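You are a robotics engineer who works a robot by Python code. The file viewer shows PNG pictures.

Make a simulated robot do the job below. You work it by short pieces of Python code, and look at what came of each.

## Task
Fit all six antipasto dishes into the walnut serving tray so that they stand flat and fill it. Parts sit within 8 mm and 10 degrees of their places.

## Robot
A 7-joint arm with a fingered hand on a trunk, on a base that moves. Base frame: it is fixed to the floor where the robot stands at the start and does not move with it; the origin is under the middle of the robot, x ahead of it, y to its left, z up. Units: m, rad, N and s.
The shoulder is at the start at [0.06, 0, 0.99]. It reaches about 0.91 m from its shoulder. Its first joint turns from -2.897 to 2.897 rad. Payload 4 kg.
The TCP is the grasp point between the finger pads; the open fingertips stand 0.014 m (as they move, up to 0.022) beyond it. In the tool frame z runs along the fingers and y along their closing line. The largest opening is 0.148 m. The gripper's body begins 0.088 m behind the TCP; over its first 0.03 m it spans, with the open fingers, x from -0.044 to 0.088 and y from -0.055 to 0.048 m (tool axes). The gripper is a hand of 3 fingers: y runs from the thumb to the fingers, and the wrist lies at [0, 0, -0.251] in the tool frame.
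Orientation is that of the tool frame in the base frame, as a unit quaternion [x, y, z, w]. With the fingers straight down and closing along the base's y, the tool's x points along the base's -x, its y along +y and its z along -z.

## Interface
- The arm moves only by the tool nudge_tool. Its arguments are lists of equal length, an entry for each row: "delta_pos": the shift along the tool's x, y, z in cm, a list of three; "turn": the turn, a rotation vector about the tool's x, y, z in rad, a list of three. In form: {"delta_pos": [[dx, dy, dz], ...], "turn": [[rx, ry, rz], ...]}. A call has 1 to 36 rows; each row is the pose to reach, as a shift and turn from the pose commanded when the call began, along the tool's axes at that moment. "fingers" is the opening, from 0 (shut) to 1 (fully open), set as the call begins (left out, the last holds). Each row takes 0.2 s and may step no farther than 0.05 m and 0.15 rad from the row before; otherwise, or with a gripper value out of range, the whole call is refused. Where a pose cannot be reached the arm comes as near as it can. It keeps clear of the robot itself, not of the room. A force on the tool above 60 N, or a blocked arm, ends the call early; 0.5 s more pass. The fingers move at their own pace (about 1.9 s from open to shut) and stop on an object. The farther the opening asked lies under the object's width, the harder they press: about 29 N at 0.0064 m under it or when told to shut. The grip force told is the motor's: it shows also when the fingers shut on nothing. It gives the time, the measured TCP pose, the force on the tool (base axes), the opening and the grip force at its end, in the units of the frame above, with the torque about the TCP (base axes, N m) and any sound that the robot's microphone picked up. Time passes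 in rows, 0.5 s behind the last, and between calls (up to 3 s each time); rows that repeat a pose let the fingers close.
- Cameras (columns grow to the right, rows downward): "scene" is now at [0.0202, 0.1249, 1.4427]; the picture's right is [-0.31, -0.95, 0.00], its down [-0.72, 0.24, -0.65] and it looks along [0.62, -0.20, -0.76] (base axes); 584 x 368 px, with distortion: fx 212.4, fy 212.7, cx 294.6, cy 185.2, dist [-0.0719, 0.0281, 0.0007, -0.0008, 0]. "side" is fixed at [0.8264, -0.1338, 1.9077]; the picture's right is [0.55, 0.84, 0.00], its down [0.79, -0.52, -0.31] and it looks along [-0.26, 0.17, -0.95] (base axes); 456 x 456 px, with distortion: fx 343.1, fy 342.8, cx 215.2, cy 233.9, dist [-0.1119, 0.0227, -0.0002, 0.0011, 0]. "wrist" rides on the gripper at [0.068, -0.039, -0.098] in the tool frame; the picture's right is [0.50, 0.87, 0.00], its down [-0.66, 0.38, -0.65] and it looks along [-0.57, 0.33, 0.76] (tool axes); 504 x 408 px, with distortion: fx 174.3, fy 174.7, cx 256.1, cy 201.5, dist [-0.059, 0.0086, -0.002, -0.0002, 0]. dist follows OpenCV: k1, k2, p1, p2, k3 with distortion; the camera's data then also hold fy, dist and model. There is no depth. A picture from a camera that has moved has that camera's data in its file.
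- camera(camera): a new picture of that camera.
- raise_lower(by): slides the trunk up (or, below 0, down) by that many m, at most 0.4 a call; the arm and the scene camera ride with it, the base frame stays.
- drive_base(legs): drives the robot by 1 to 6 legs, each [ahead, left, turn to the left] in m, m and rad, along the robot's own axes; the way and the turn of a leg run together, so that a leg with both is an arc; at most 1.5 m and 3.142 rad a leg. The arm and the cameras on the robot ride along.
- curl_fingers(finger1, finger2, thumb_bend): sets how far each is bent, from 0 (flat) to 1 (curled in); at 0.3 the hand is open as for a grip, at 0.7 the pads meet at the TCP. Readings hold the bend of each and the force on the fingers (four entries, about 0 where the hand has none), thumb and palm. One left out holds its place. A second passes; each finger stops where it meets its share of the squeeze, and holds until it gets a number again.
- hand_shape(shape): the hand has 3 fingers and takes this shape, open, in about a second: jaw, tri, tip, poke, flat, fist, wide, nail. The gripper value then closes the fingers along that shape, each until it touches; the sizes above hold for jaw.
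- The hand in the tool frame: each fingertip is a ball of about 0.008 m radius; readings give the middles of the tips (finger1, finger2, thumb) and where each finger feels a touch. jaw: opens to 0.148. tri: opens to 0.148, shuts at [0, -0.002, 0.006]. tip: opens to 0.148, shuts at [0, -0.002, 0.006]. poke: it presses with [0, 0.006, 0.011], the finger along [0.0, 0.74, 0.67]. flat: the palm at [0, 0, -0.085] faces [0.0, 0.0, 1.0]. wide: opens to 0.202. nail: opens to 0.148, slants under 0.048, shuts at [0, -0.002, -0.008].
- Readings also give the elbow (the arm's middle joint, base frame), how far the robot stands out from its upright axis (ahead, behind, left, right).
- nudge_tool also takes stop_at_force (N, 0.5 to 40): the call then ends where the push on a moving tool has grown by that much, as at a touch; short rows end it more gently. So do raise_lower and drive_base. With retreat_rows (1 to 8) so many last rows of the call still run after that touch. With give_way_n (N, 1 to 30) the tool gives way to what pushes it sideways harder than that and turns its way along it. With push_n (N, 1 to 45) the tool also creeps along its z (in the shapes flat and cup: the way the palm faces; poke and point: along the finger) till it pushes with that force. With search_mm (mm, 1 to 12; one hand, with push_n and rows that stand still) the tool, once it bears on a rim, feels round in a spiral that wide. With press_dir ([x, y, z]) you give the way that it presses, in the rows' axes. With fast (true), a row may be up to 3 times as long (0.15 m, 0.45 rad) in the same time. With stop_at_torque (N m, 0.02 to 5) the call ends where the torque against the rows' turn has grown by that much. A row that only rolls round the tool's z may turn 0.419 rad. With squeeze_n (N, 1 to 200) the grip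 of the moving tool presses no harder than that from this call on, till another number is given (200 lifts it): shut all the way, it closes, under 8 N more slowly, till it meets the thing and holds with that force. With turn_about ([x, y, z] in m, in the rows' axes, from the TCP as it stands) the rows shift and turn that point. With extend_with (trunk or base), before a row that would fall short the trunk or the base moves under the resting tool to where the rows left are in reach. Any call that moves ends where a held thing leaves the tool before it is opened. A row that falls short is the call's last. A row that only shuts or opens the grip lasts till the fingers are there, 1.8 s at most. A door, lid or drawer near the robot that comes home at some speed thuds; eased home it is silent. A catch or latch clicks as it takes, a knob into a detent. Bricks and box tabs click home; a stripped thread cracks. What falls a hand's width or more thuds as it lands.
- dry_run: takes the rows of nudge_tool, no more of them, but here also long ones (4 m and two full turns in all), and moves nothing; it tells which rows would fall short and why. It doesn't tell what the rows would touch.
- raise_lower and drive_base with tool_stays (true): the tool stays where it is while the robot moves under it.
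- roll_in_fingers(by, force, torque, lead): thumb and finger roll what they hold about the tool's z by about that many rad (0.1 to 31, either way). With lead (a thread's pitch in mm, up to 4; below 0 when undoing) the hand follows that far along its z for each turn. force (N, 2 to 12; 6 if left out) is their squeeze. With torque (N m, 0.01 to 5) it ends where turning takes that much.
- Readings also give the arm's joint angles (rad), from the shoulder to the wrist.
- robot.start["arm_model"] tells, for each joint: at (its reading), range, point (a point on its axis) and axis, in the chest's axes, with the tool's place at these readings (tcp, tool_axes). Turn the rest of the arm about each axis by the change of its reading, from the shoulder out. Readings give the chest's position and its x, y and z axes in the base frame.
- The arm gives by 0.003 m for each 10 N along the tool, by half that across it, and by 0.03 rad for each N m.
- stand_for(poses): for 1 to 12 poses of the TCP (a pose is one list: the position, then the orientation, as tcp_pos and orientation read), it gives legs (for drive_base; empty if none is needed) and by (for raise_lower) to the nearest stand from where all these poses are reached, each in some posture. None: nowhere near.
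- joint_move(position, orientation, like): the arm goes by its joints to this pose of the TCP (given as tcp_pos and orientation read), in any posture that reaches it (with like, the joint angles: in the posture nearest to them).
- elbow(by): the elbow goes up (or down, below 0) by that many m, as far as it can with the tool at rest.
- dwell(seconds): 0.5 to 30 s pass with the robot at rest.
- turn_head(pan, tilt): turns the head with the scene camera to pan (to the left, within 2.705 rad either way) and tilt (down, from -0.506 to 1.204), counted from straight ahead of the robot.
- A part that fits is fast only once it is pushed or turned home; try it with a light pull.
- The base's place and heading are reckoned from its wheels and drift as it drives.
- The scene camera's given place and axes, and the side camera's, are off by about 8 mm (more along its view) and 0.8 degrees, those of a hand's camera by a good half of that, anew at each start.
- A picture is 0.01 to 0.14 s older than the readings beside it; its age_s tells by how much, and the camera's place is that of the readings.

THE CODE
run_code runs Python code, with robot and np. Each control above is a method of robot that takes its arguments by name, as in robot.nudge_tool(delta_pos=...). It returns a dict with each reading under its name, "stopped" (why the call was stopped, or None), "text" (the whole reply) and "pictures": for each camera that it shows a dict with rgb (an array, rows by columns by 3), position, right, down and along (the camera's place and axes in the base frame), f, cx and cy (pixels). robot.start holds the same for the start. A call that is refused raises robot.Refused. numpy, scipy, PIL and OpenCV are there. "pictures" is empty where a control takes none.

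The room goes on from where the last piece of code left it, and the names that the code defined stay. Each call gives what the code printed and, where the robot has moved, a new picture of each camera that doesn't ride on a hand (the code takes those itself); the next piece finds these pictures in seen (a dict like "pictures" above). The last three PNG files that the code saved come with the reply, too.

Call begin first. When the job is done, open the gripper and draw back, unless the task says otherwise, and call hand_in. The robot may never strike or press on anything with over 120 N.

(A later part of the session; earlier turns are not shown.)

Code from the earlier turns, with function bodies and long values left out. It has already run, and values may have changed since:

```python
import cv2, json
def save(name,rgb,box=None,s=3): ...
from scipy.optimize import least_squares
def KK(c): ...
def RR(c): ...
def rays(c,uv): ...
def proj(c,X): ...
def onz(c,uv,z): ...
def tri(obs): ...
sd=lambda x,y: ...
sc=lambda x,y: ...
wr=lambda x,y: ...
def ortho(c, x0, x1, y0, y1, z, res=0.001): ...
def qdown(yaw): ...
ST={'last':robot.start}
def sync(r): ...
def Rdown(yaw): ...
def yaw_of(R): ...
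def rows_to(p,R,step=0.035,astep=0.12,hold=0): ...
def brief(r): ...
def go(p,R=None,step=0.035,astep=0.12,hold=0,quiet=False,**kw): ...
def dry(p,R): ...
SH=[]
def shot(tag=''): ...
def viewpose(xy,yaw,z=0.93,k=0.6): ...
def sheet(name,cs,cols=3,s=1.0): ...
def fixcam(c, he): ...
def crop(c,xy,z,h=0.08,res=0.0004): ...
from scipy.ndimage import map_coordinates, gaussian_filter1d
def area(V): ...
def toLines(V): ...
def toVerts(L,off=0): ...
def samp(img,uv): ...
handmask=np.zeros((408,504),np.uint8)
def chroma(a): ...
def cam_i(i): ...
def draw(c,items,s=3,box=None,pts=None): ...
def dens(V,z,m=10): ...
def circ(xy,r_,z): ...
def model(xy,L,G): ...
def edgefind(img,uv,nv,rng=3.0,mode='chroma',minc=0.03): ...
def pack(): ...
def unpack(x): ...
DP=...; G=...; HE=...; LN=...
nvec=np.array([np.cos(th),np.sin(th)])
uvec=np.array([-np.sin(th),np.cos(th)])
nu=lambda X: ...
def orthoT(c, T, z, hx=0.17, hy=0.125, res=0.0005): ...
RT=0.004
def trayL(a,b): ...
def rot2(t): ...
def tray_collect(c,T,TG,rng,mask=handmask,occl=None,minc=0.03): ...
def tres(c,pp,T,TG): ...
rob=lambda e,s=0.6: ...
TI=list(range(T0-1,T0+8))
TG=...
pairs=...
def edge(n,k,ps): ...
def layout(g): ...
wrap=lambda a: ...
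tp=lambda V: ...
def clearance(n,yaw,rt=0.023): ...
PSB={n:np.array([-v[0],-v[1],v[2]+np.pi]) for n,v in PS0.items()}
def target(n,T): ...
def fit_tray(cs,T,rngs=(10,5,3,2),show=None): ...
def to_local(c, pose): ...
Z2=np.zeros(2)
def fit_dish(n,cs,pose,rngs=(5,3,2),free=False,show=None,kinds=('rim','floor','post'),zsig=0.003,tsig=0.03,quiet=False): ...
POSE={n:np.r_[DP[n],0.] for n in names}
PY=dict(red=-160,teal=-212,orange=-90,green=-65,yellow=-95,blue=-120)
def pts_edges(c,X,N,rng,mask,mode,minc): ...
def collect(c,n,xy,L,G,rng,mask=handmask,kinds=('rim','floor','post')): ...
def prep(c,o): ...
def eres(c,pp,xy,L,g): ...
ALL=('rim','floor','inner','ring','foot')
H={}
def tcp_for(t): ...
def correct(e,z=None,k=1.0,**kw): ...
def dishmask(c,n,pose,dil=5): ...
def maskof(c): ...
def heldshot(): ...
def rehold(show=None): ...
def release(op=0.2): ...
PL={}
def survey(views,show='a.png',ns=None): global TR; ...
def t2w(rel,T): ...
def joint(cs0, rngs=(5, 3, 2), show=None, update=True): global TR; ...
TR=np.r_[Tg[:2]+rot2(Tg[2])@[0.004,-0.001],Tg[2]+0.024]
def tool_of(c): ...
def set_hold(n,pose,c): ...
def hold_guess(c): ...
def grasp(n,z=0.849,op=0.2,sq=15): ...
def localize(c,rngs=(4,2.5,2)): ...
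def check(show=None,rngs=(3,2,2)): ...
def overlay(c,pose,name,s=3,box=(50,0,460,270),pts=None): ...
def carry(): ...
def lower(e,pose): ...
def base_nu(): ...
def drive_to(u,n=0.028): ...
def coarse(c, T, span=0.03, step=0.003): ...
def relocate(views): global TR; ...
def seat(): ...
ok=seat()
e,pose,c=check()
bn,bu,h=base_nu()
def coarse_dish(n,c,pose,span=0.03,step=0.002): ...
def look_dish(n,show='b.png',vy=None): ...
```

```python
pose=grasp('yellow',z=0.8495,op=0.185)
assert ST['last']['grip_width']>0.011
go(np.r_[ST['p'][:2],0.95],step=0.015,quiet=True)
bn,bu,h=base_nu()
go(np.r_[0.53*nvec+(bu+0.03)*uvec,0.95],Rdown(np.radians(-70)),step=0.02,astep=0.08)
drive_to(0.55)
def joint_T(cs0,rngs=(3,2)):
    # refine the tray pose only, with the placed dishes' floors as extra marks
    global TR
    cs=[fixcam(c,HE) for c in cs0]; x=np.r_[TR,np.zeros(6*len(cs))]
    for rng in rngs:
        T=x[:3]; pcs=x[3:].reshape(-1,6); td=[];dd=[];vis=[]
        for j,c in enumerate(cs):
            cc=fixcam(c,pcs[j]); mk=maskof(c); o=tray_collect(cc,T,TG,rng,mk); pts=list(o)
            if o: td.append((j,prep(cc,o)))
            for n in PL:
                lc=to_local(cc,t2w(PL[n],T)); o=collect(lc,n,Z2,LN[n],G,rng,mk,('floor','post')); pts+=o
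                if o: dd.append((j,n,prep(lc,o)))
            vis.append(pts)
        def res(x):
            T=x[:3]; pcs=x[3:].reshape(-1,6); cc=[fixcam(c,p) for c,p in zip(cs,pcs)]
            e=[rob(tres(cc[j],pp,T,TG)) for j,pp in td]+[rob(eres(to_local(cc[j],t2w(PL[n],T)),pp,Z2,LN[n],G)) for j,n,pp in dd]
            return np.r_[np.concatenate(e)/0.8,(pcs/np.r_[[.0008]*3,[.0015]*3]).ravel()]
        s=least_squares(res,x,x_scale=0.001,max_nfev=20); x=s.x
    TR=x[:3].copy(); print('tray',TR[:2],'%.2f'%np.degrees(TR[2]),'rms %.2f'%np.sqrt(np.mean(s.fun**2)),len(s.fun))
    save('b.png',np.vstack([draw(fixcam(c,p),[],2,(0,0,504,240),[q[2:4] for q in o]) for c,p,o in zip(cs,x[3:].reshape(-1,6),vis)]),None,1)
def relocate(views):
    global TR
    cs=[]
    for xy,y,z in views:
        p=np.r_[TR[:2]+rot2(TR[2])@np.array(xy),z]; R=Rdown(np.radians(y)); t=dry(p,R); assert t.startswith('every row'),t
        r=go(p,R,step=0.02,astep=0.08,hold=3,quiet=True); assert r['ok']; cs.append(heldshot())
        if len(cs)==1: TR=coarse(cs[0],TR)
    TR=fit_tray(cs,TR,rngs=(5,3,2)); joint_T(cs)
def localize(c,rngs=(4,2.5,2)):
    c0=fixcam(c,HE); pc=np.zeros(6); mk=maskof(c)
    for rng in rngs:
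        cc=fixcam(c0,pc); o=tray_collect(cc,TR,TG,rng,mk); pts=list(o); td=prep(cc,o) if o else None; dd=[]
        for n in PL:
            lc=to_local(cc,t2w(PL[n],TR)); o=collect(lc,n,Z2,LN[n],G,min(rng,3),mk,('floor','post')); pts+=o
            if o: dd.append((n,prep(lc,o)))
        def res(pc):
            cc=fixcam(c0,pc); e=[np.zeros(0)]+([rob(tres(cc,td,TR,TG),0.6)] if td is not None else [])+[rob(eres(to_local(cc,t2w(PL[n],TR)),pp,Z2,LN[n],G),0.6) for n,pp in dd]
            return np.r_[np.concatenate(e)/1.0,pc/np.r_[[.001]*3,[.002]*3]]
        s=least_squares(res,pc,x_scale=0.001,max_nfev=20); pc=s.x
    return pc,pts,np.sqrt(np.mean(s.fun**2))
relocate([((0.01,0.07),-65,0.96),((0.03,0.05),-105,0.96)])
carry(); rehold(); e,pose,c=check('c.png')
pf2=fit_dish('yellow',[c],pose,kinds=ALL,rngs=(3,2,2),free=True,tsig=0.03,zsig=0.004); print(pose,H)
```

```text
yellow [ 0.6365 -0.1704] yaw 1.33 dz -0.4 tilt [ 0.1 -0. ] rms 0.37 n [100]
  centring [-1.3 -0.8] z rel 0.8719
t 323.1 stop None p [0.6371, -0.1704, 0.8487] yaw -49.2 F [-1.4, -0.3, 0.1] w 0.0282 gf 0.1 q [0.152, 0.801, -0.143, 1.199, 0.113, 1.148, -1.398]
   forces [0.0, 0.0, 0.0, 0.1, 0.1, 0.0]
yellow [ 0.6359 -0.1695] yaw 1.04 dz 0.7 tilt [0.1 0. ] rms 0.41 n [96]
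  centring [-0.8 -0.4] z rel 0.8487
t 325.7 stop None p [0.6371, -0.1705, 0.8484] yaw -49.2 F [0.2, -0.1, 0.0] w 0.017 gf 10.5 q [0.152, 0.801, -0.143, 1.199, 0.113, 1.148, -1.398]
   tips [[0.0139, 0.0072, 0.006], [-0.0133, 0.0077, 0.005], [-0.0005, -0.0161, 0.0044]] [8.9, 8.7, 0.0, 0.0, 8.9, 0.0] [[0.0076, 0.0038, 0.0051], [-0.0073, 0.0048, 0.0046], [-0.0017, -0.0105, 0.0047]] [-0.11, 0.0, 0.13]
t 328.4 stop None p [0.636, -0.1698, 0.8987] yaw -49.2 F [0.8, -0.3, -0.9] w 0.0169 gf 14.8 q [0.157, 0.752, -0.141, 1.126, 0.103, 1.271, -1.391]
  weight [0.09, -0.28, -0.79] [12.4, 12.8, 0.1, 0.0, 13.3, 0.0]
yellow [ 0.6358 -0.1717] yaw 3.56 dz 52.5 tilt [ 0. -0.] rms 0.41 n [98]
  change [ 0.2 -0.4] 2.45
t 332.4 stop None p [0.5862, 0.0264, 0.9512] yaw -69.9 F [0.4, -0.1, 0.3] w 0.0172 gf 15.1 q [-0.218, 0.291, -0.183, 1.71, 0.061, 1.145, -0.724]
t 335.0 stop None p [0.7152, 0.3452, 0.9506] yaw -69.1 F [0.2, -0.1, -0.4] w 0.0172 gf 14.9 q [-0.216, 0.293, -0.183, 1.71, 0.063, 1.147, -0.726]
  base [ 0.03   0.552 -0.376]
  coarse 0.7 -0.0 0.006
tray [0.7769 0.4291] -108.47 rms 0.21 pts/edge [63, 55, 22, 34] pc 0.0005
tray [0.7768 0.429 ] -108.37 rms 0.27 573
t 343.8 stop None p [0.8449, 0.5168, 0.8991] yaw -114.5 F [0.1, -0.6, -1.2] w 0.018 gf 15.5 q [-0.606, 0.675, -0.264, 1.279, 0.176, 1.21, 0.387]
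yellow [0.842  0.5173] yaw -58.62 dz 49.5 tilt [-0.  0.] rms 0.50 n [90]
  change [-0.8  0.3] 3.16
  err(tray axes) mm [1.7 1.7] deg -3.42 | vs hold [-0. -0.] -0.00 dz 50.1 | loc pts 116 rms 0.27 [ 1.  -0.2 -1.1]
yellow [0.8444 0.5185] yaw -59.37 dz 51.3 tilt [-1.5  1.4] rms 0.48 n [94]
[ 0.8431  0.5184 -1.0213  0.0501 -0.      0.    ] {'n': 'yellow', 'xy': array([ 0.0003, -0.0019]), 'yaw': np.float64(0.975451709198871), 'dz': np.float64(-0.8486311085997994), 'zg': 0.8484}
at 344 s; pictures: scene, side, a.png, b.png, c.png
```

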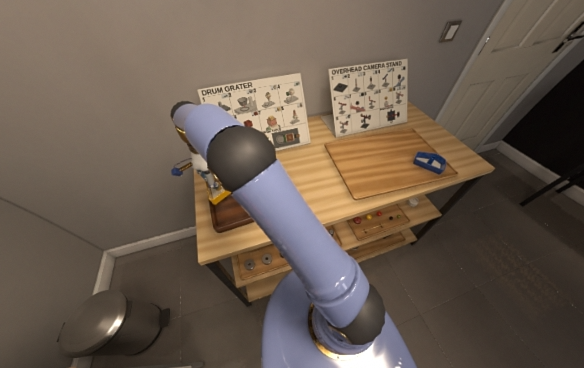

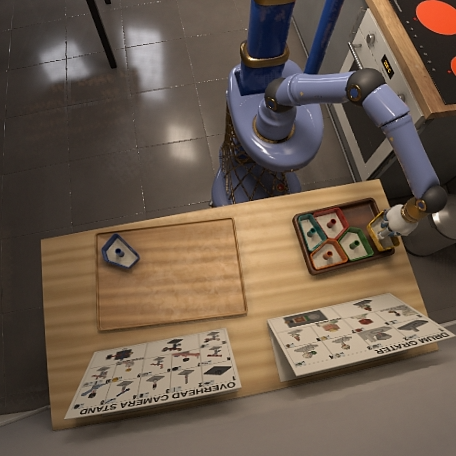

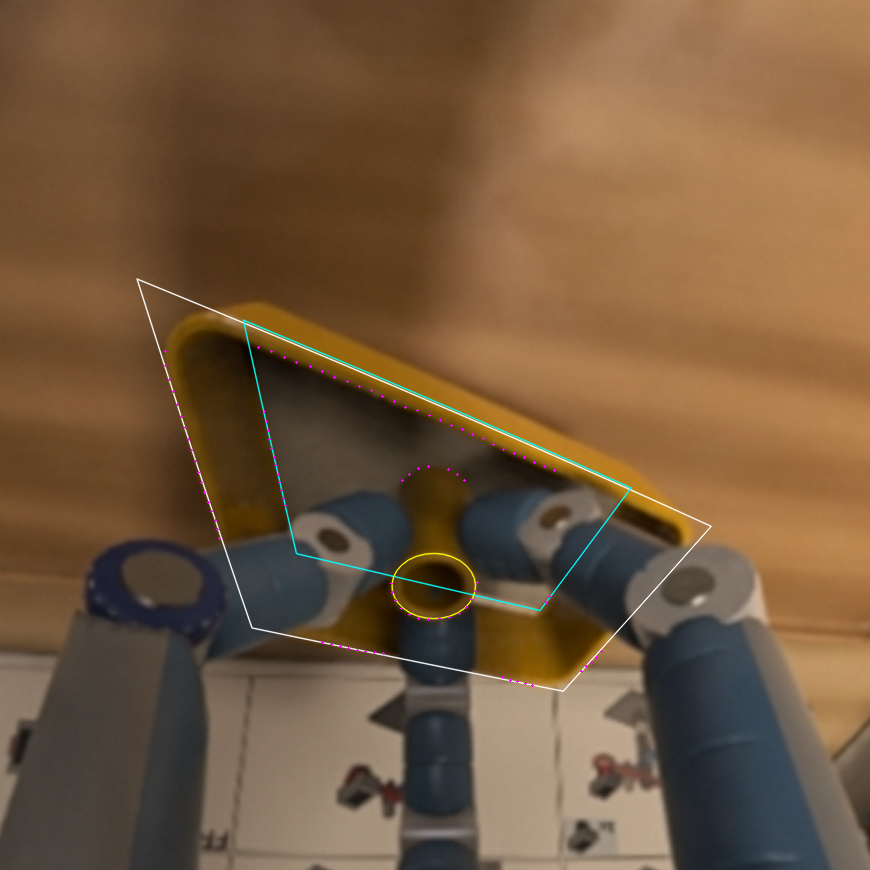

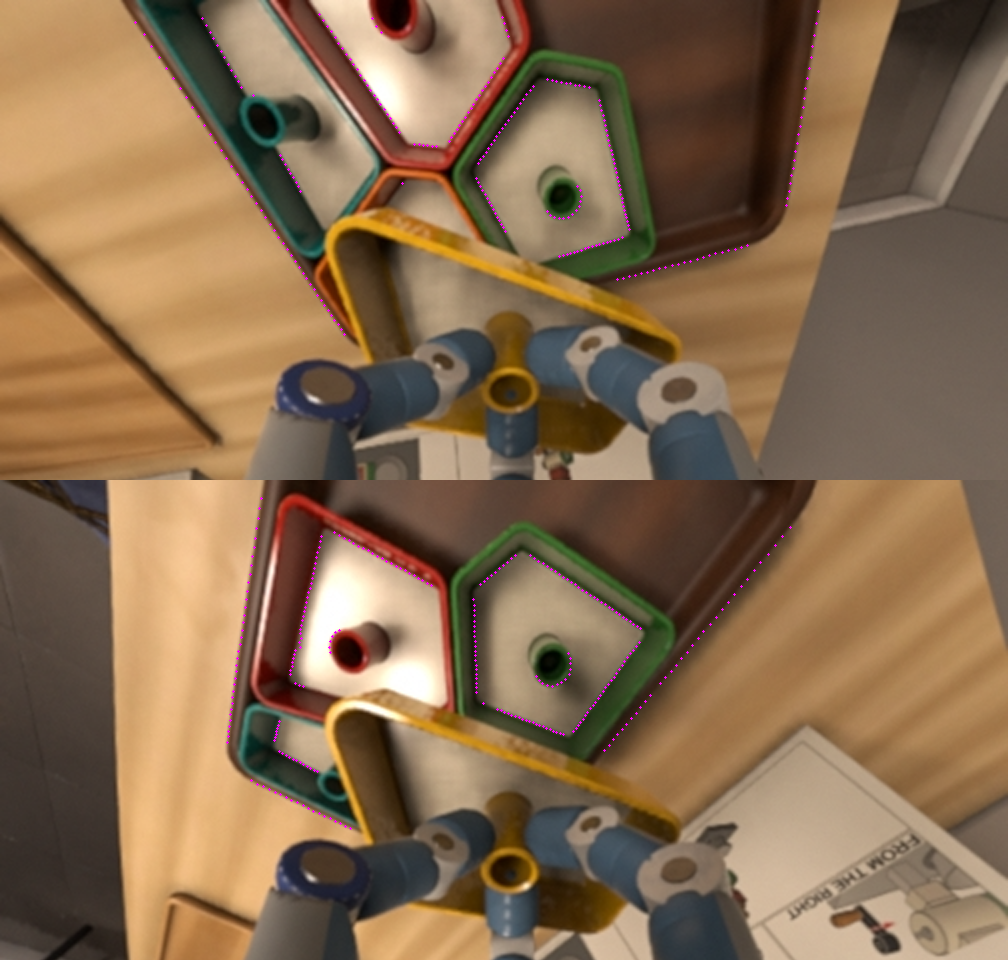

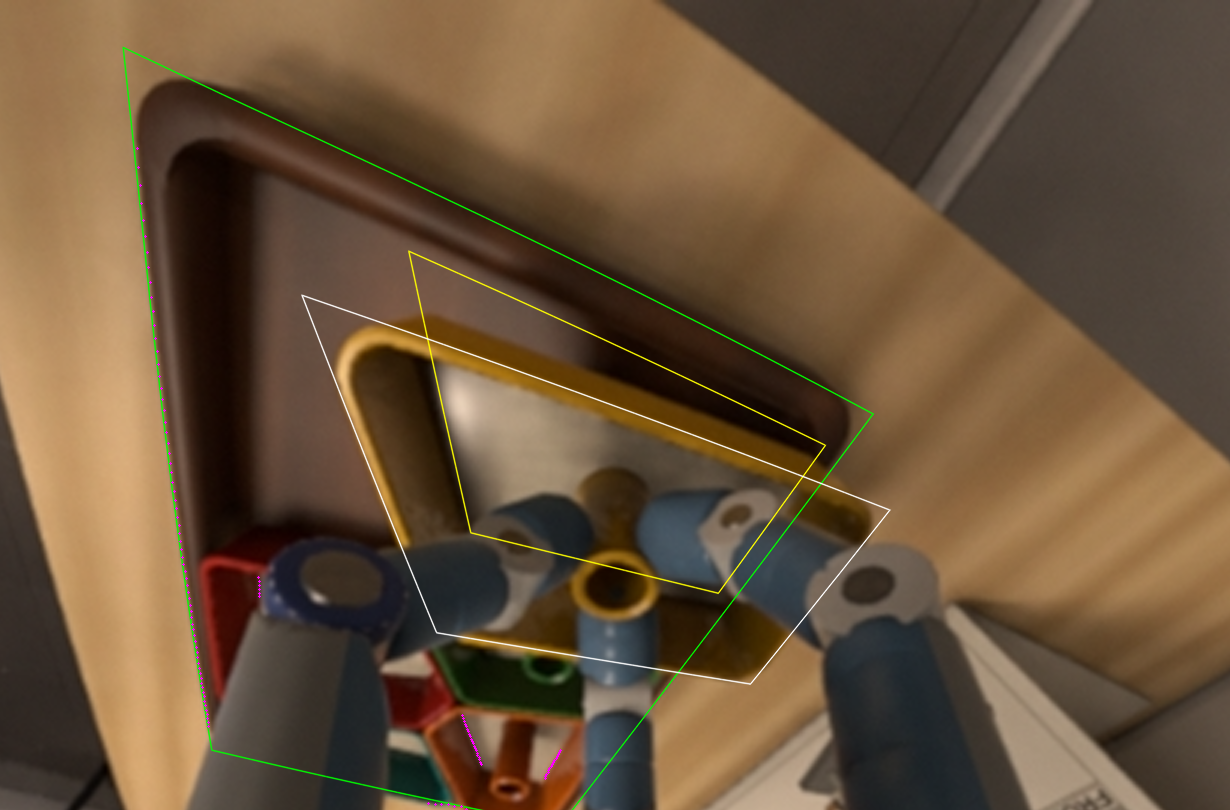

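```python
import inspect
SIDEMAX=[-0.01]
def tray_collect(c,T,TG,rng,mask=handmask,occl=None,minc=0.03):
    img=np.asarray(c['rgb'],float); cp=np.array(c['position']); out=[]
    L=trayL(TG['a']-RT,TG['b']-RT); V=toVerts(L)@rot2(T[2]).T+T[:2]
    for k in range(4):
        a,b=V[k],V[(k+1)%4]; ln=np.linalg.norm(b-a); an=L[k,0]+T[2]; nn=np.array([np.cos(an),np.sin(an)])
        side=(cp[:2]-a)@nn; h=cp[2]-(TG['z']-RT)
        if side/h>SIDEMAX[0]: continue
        e=np.array([h,-side]); e/=np.linalg.norm(e)
        s_=np.arange(0.015,ln-0.015,0.004)/ln; X=np.c_[a+s_[:,None]*(b-a)+nn*RT*e[0],np.full(len(s_),TG['z']-RT+RT*e[1])]
        N=np.tile([*nn,0],(len(X),1)); uv=proj(c,X); uv2=proj(c,X+0.001*N)
        tv=proj(c,X+0.001*np.cross(N,[0,0,1.]))-uv; tv/=np.linalg.norm(tv,axis=1)[:,None]
        nv=np.c_[-tv[:,1],tv[:,0]]; sg=((uv2-uv)*nv).sum(1); nv*=np.sign(sg)[:,None]; sc_=np.abs(sg)
        pc=(X-cp)@RR(c).T
        ok=(uv[:,0]>rng+3)&(uv[:,0]<500-rng)&(uv[:,1]>rng+3)&(uv[:,1]<404-rng)&(pc[:,2]>0.03)&(sc_>0.25)&(np.hypot(pc[:,0],pc[:,1])<2.2*pc[:,2])
        ok[ok]&=mask[uv[ok,1].astype(int),uv[ok,0].astype(int)]==0
        if not ok.any(): continue
        t=np.arange(-rng-2,rng+2.01,0.25); pr=samp(img,uv[ok][:,None,:]+t[None,:,None]*nv[ok][:,None,:])[...,:2].mean(-1)/255
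        g=gaussian_filter1d(pr,2.0,axis=1,order=1)*4; g[:,np.abs(t)>rng]=0
        kk=g.argmax(1); kk=np.clip(kk,1,len(t)-2); ii=np.arange(len(kk)); a_,b_,c_=g[ii,kk-1],g[ii,kk],g[ii,kk+1]
        good=(a_>0)&(c_>0)&(b_>minc); o=t[kk]+0.125*(a_-c_)/(a_-2*b_+c_-1e-12)
        for p_,s1 in zip((uv[ok]+o[:,None]*nv[ok])[good],sc_[ok][good]): out.append(('rim',k,p_[0],p_[1],s1))
    return out
SIDEMAX[0]=0.5
Tt=np.array([0.7994,0.3871,-1.9616])
for i in TI:
    cc=fixcam(SH[i],HE); o=tray_collect(cc,Tt,TG,4,handmask); pp=prep(cc,o); e_=tres(cc,pp,Tt,TG)/pp[3]; cp=rot2(-Tt[2])@(cc['position'][:2]-Tt[:2])
    for k,(an,d) in enumerate(trayL(TG['a']-RT,TG['b']-RT)):
        sl=(cp@[np.cos(an),np.sin(an)]-d)/(cc['position'][2]-0.829)
        if sl>-0.15 and (pp[1]==k).sum()>3: print(i,k,'slope %.2f'%sl,'res mm %.2f'%np.median(e_[pp[1]==k]),(pp[1]==k).sum())
SIDEMAX[0]=0.2
e,pose,c=check('c.png')
cc=fixcam(c,HE); cp=rot2(-TR[2])@(cc['position'][:2]-TR[:2]); print(cp,cc['position'][2])
```

```text
23 3 slope 0.01 res mm -0.26 26
30 3 slope 0.02 res mm 0.32 67
31 3 slope 0.02 res mm -0.47 67
  err(tray axes) mm [-0.6  1.7] deg -3.41 | vs hold [-0.1 -0. ] -0.02 dz 50.1 | loc pts 142 rms 0.40 [0.2 1.3 0.3]
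[-0.1732  0.0058] 0.9973536025098136
at 344 s; pictures: c.png
```

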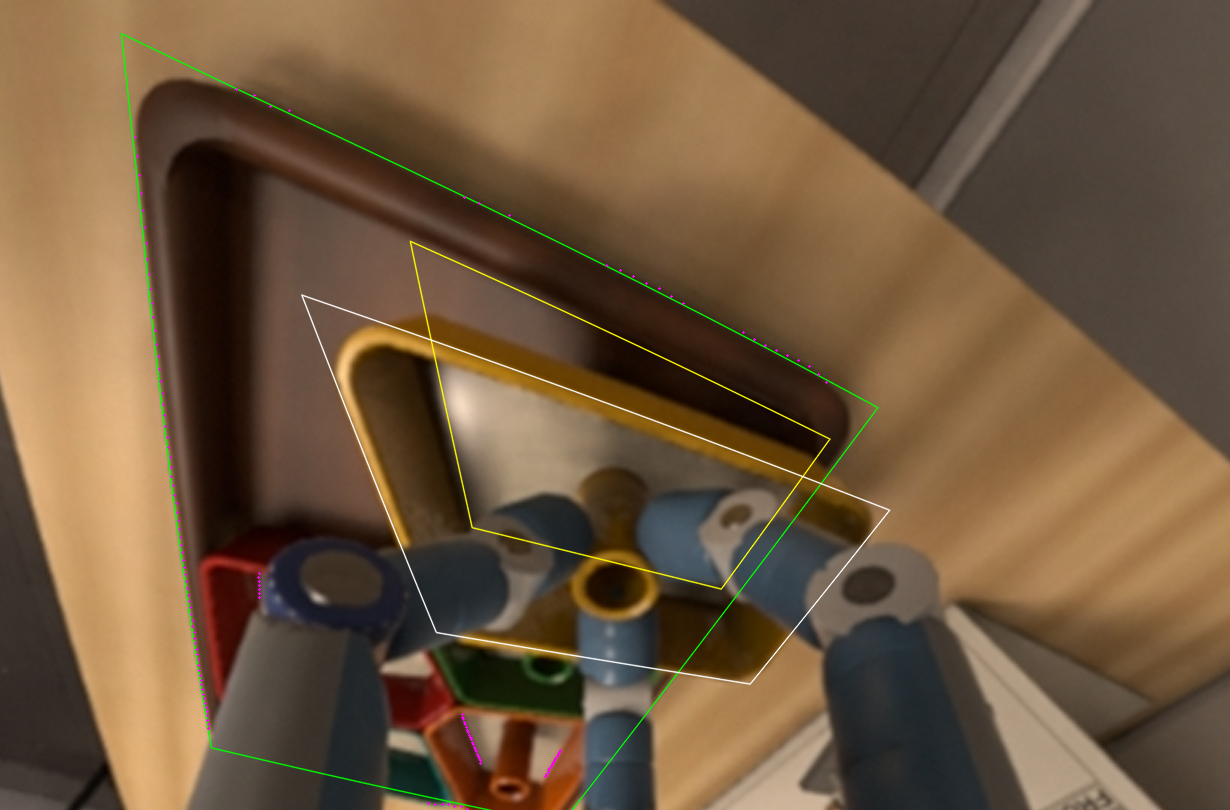

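```python
c0=fixcam(SH[-1],HE)
im=orthoT(c0,np.r_[TR[:2]+rot2(TR[2])@[-0.13,0],TR[2]],0.829,0.06,0.12,0.00025)
im=np.clip((im/255.)**0.6*320,0,255).astype(np.uint8)
im2=im.copy()
x=int(round((-TG['a']+0.13+0.06)/0.00025)); cv2.line(im2,(x,0),(x,im.shape[0]),(0,255,0),1)
for yy in (-TG['b'],TG['b']): y_=int(round((0.12-yy)/0.00025)); cv2.line(im2,(0,y_),(im.shape[1],y_),(0,255,0),1)
save('a.png',np.hstack([im,im2]),None,1)
```

```text
at 344 s; pictures: a.png
```

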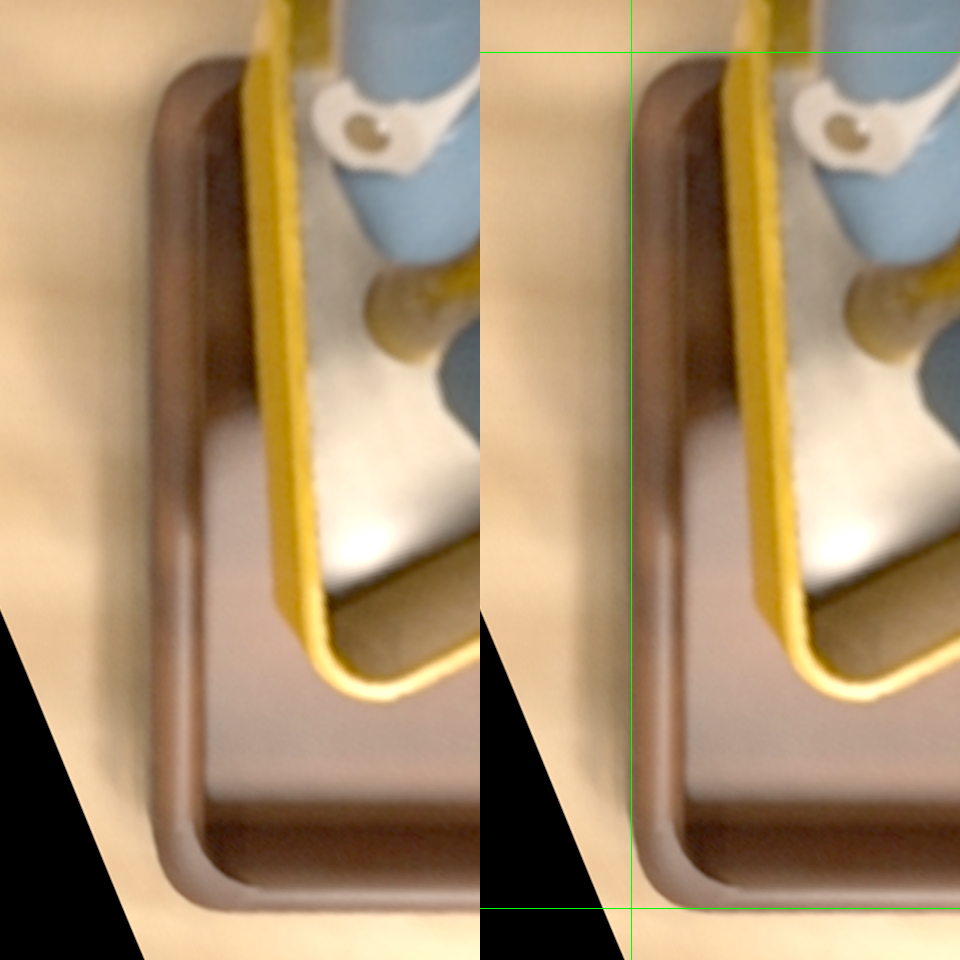

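```python
SIDEMAX[0]=0.03
e=np.r_[rot2(TR[2])@[0.001,0.0015],np.radians(-3.2)]
r=correct(e,z=ST['p'][2]-0.012,step=0.005,astep=0.02,hold=3,stop_at_force=3)
rehold(); e,pose,c=check(); lower(e,pose)
```

```text
t 345.2 stop None p [0.8453, 0.5157, 0.8871] yaw -117.7 F [-0.4, -0.4, -1.9] w 0.018 gf 15.2 q [-0.609, 0.689, -0.272, 1.292, 0.187, 1.183, 0.433]
yellow [0.8436 0.5156] yaw -61.78 dz 39.1 tilt [0. 0.] rms 0.56 n [100]
  change [ 0.1 -0.1] -0.05
  err(tray axes) mm [0.6 0. ] deg -0.22 | vs hold [-0.  0.] 0.01 dz 38.7 | loc pts 86 rms 0.22 [ 0.8 -1.1 -0.5]
  F [0.07, 0.15, -0.89] None
  err(tray axes) mm [ 0.4 -0.6] deg 0.45 | vs hold [-0.1 -0. ] -0.09 dz 19.9 | loc pts 105 rms 0.25 [ 0.8 -1.5 -0.4]
  F [0.04, 0.0, -1.15] None
  err(tray axes) mm [-0.7 -0.5] deg 0.29 | vs hold [-0.1 -0.1] -0.46 dz 6.2 | loc pts 123 rms 0.26 [ 1.1 -0.5 -1.7]
!! short/stopped 0.0028 0.005 time: 351.5
tcp_pos: [0.8458, 0.5148, 0.849]
orientation: [0.856, 0.517, 0.0, 0.0]
force: [-0.6, -1.0, -0.5]
moment: [0.01, -0.01, -0.01]
grip_width: 0.0178
gripper_force: 14.9
shape: tri
bend: [0.67, 0.67, 0.65]
finger forces: [13.2, 13.7, 0.0, 0.0, 13.3, 0.0]
fingertips: [[0.0117, 0.0069, 0.005], [-0.0133, 0.0079, 0.0044], [0.0, -0.0157, 0.0056]]
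touch: [[0.0075, 0.0032, 0.0049], [-0.0083, 0.005
t 352.0 stop None p [0.8458, 0.5148, 0.8491] yaw -117.7 F [0.4, 0.0, -0.6] w 0.0178 gf 14.5 q [-0.602, 0.73, -0.26, 1.344, 0.195, 1.093, 0.424]
  F [-0.01, 0.03, -0.71] [-0.02, -0.03, 0.0] z at pick 0.8484
  err(tray axes) mm [ 0.4 -1.3] deg 0.49 | vs hold [ 0.8 -0. ] -0.62 dz 0.5 | loc pts 128 rms 0.31 [ 0.  -1.6 -1.8]
at 352 s; pictures: scene, side, a.png
```

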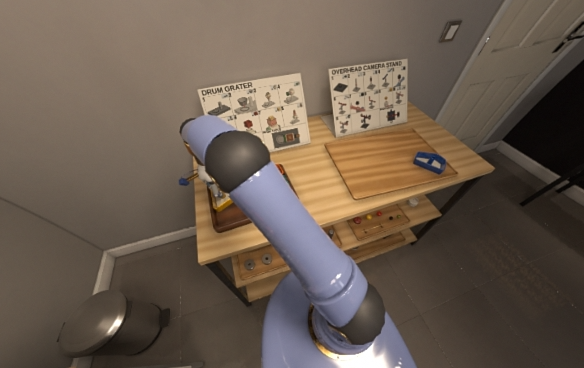

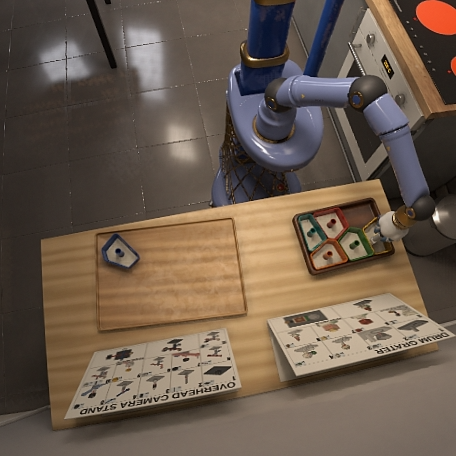

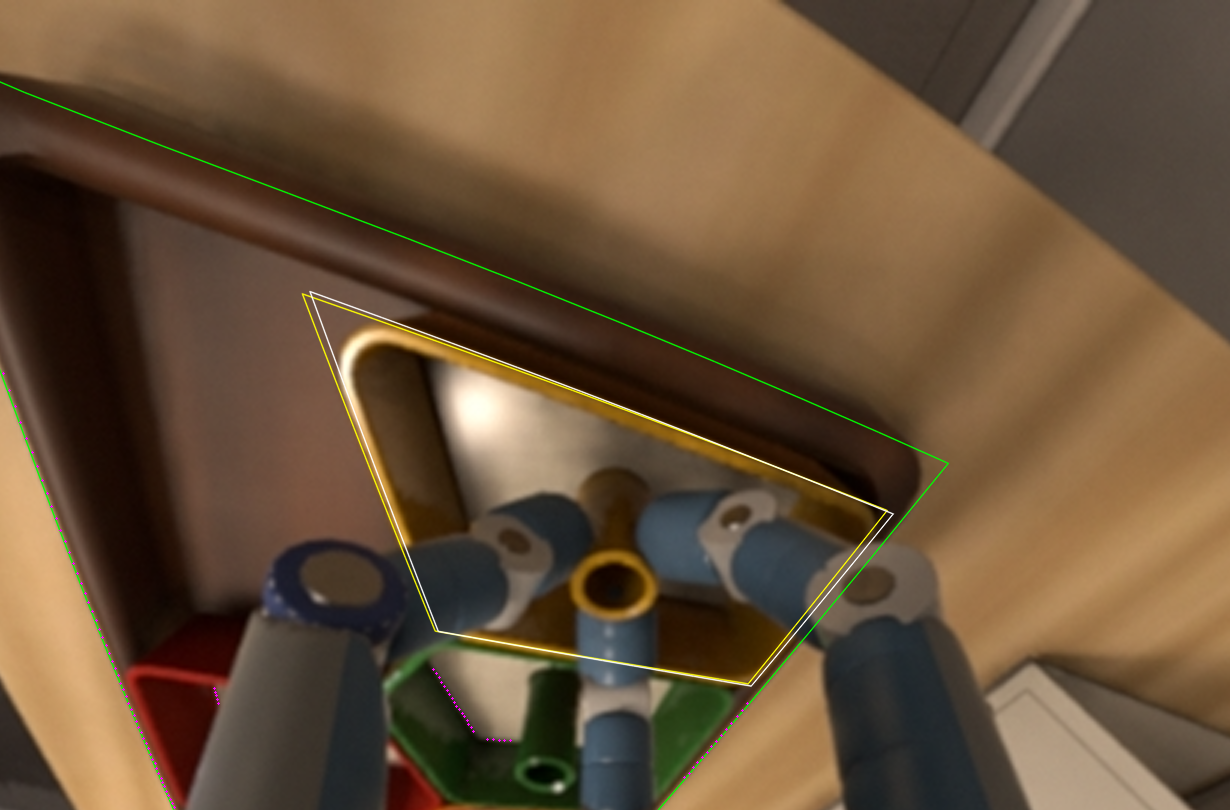

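```python
ok=seat(); e,pose,c=check()
assert ok and pose[3]<0.0015
release(0.185); PL['yellow']=PSB['yellow']+[0,0.001,-0.005]
keep={n:PL[n].copy() for n in ('teal','orange')}
for n in keep: del PL[n]
cs=survey([((-0.075,0.05),-65,0.95),((-0.05,0.02),-130,0.95)])
PL.update(keep)
def gaps(rel):
    for n,k,m,l in pairs:
        a,b,nn=edge(n,k,rel[n]);c_,d_,mm=edge(m,l,rel[m]); print('  gap',n,m,round((c_-a)@nn*1000,1),round((d_-a)@nn*1000,1))
gaps({**PL,'blue':PSB['blue']})
```

```text
seat [0.8455, 0.5143, 0.8486] [-0.71, -0.72, 2.53]
  err(tray axes) mm [-0.2 -1.2] deg 0.33 | vs hold [ 0.9 -0.1] -0.43 dz 0.1 | loc pts 127 rms 0.30 [ 0.  -1.5 -1.8]
  rel 0.0268 [0.0, 0.0, 0.0, 0.1, 0.0, 0.1] [-0.39, 0.02, 0.73]
tray [0.7763 0.4282] -108.40 rms 0.34 edge pts [64, 52, 70, 60]
   red off mm [1.2 0.3] deg 0.4 pts 95
   green off mm [0.9 0.6] deg 0.6 pts 123
   yellow off mm [1.7 1.4] deg -0.3 pts 225
  gap orange green 2.0 0.9
  gap green yellow 2.0 0.4
  gap yellow blue 2.6 3.1
  gap blue red 3.1 3.7
  gap red teal 1.6 -0.2
  gap teal orange 0.4 3.2
  gap orange red 1.8 1.2
  gap red green 2.4 2.7
  gap green blue 3.6 3.0
at 364 s; pictures: scene, side, a.png
```

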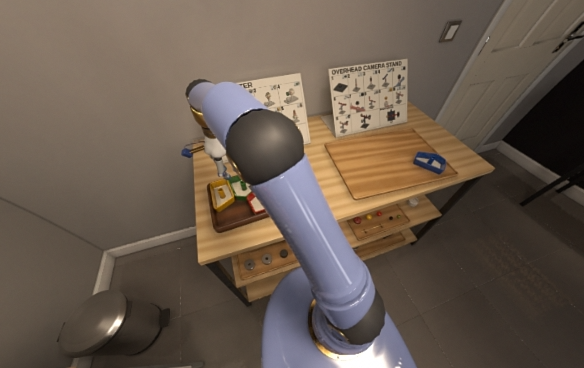

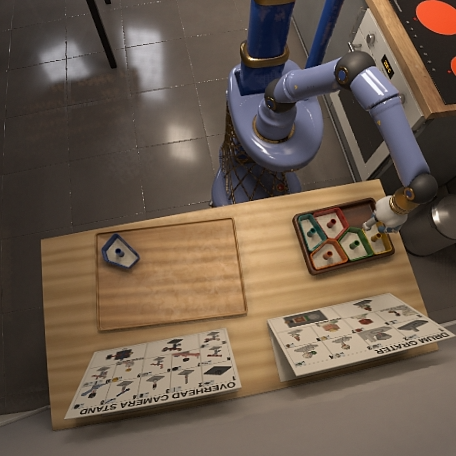

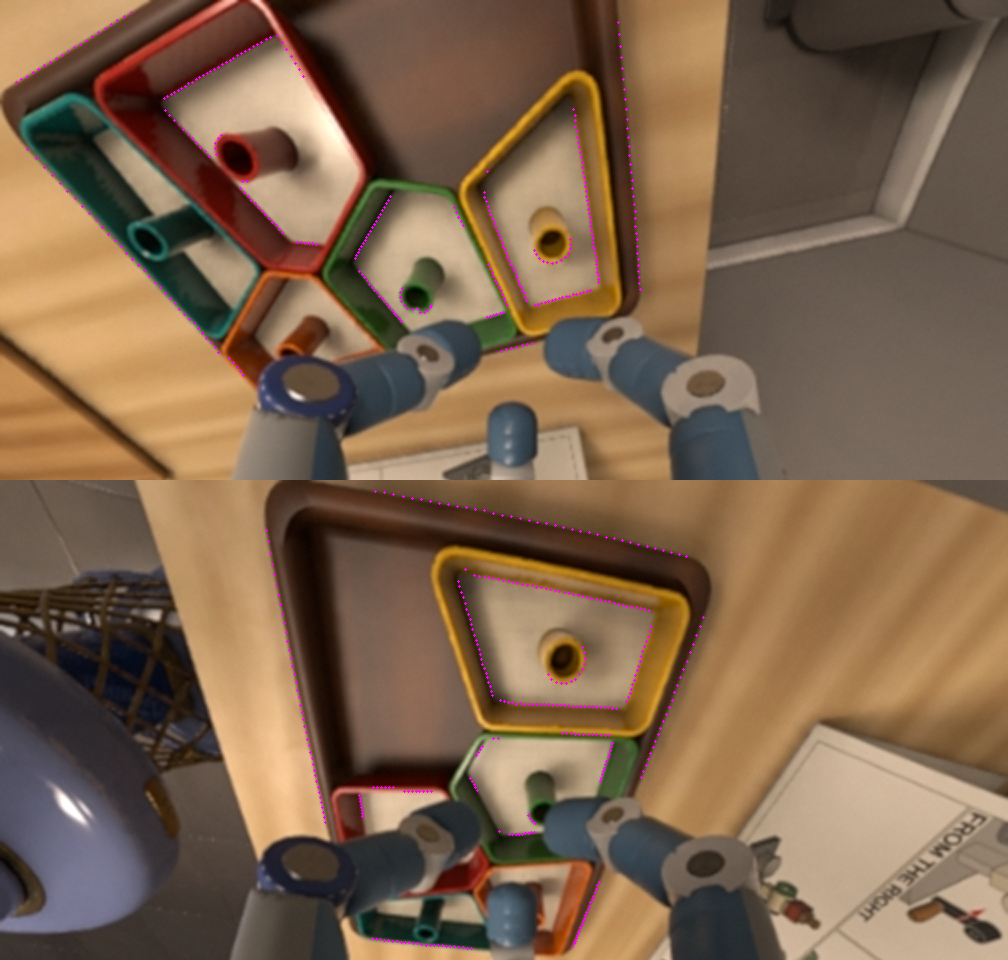

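```python
for n in ('red','green','yellow'): PL[n][0]-=0.0006
SIDEMAX[0]=-0.03
bn,bu,h=base_nu()
go(np.r_[0.52*nvec+(bu)*uvec,0.96],Rdown(np.radians(-170)))
drive_to(0.20,n=0.02)
PY['blue']=-238
POSE['blue']=np.r_[DP['blue']+[0.025,0.01],0.025]
look_dish('blue',vy=-215)
```

```text
t 365.7 stop None p [0.6921, 0.3109, 0.958] yaw -169.7 F [0.8, 1.2, 0.5] w 0.0268 gf 0.1 q [-0.428, 0.283, -0.546, 1.738, 0.164, 1.161, 0.85]
t 368.3 stop None p [0.5469, -0.0126, 0.9606] yaw -169.3 F [-0.8, 1.4, 0.4] w 0.0268 gf 0.0 q [-0.429, 0.283, -0.545, 1.738, 0.162, 1.161, 0.85]
  base [ 0.018  0.196 -0.371]
  coarse 0.091 0.004 -0.002
blue [ 0.4385 -0.2381] yaw 1.98 dz -0.0 tilt [ 0. -0.] rms 0.18 n [235]
t 372.1 stop None p [0.4389, -0.2376, 0.8878] yaw 124.2 F [-0.7, 0.2, 0.0] w 0.0268 gf 0.0 q [0.007, 0.6, -0.784, 1.625, 0.461, 1.108, 1.262]
blue [ 0.4384 -0.238 ] yaw 2.02 dz 0.0 tilt [ 0. -0.] rms 0.22 n [235, 89]
at 372 s; pictures: scene, side, b.png
```

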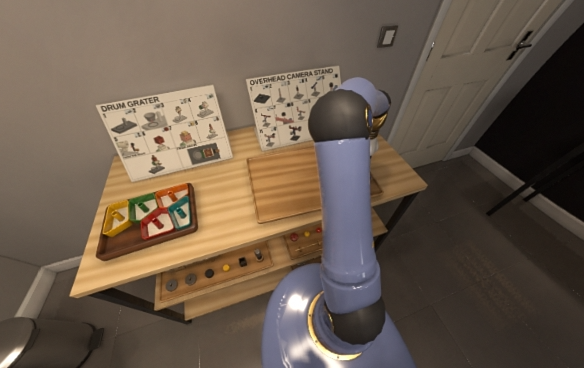

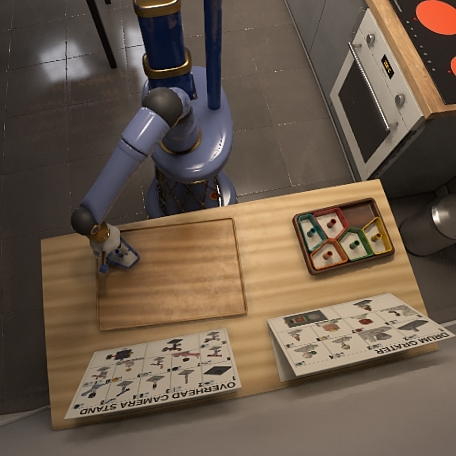

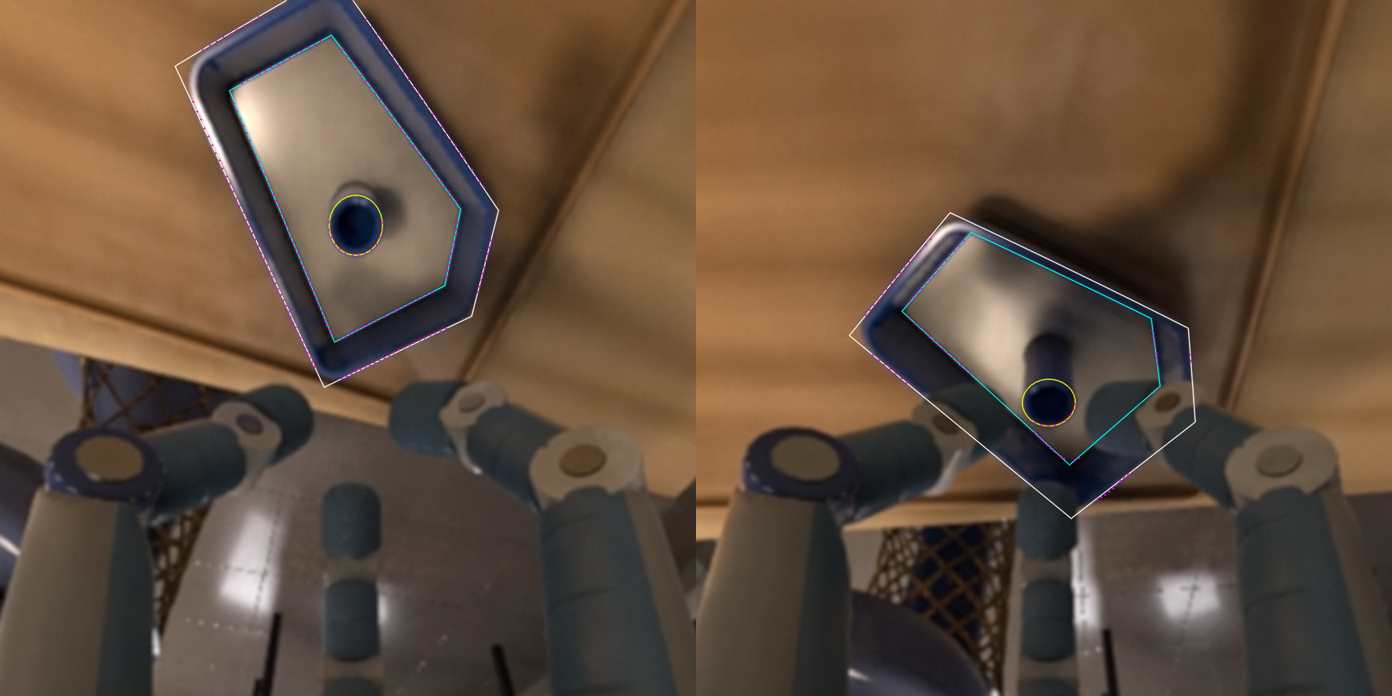

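```python
pose=grasp('blue',z=0.8485,op=0.2)
assert ST['last']['grip_width']>0.011
go(np.r_[ST['p'][:2],0.95],step=0.015,quiet=True)
bn,bu,h=base_nu()
go(np.r_[0.52*nvec+(bu+0.03)*uvec,0.95],Rdown(np.radians(-170)),step=0.02,astep=0.08)
drive_to(0.52,n=0.02)
relocate([((0.08,-0.02),-140,0.96),((0.03,-0.06),-185,0.96)])
carry(); rehold(); e,pose,c=check('c.png')
pf2=fit_dish('blue',[c],pose,kinds=ALL,rngs=(3,2,2),free=True,tsig=0.03,zsig=0.004); print(pose,H)
```

```text
blue [ 0.4383 -0.2383] yaw 2.30 dz 0.5 tilt [ 0. -0.] rms 0.37 n [111]
  centring [-1.6 -1.3] z rel 0.8695
t 375.4 stop None p [0.4381, -0.2393, 0.8453] yaw 124.2 F [0.4, 0.2, -1.1] w 0.0295 gf 0.1 q [0.021, 0.663, -0.766, 1.672, 0.524, 1.021, 1.211]
   forces [0.1, 0.0, 0.1, 0.0, 0.0, 0.0]
blue [ 0.4384 -0.2389] yaw 2.06 dz 0.5 tilt [ 0.  -0.1] rms 0.38 n [117]
  centring [-0.1  0.6] z rel 0.8459
t 377.6 stop None p [0.4381, -0.2394, 0.8451] yaw 124.2 F [-0.7, 0.0, 0.1] w 0.0153 gf 15.1 q [0.021, 0.663, -0.766, 1.672, 0.524, 1.019, 1.211]
   tips [[0.0117, 0.0073, 0.0055], [-0.0133, 0.0087, 0.0055], [0.0003, -0.0152, 0.0049]] [12.7, 12.9, 0.0, 0.0, 13.4, 0.0] [[0.0084, 0.004, 0.0066], [-0.0091, 0.0065, 0.0062], [0.0001, -0.0099, 0.0051]] [0.22, -0.01, 0.12]
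t 380.3 stop None p [0.4379, -0.2388, 0.8957] yaw 124.2 F [-0.5, -0.6, -0.8] w 0.0154 gf 14.6 q [-0.005, 0.595, -0.808, 1.614, 0.463, 1.131, 1.257]
  weight [-0.06, -0.11, -0.93] [12.9, 12.8, 0.1, 0.0, 13.6, 0.0]
blue [ 0.4371 -0.2384] yaw 2.56 dz 49.4 tilt [-0. -0.] rms 0.38 n [113]
  change [-0.6  0.1] 0.58
t 385.1 stop None p [0.5666, 0.0113, 0.9486] yaw -169.8 F [0.0, 0.2, -1.2] w 0.0156 gf 15.5 q [-0.503, 0.33, -0.565, 1.716, 0.188, 1.15, 0.906]
t 387.8 stop None p [0.6941, 0.3124, 0.9493] yaw -169.7 F [-0.4, 0.5, -1.1] w 0.0156 gf 15.1 q [-0.501, 0.33, -0.565, 1.716, 0.19, 1.15, 0.906]
  base [ 0.021  0.522 -0.369]
  coarse 0.89 0.006 0.018
tray [0.776  0.4391] -107.61 rms 0.22 pts/edge [25, 64, 0, 42] pc 0.0003
tray [0.7763 0.4399] -107.75 rms 0.38 325
t 396.4 stop None p [0.7476, 0.5283, 0.8996] yaw -179.5 F [0.2, 0.2, -1.2] w 0.0159 gf 15.5 q [-0.862, 0.483, -0.445, 1.637, 0.225, 1.073, 1.55]
blue [0.7489 0.5274] yaw 59.80 dz 53.0 tilt [-0.  0.] rms 0.48 n [117]
  change [ 1.3 -0.4] 1.08
  err(tray axes) mm [-1.3 -2.1] deg -1.06 | vs hold [-0.  0.] 0.08 dz 53.0 | loc pts 166 rms 0.29 [0.4 0.2 0.2]
blue [0.7484 0.5275] yaw 59.93 dz 53.7 tilt [-0.1  0.9] rms 0.45 n [123]
[ 0.7487  0.5271 -5.2394  0.053  -0.      0.    ] {'n': 'blue', 'xy': array([-0.0003,  0.0006]), 'yaw': np.float64(-2.105068287766687), 'dz': np.float64(-0.8458107741972987), 'zg': 0.8451}
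at 396 s; pictures: scene, side, a.png, b.png, c.png
```

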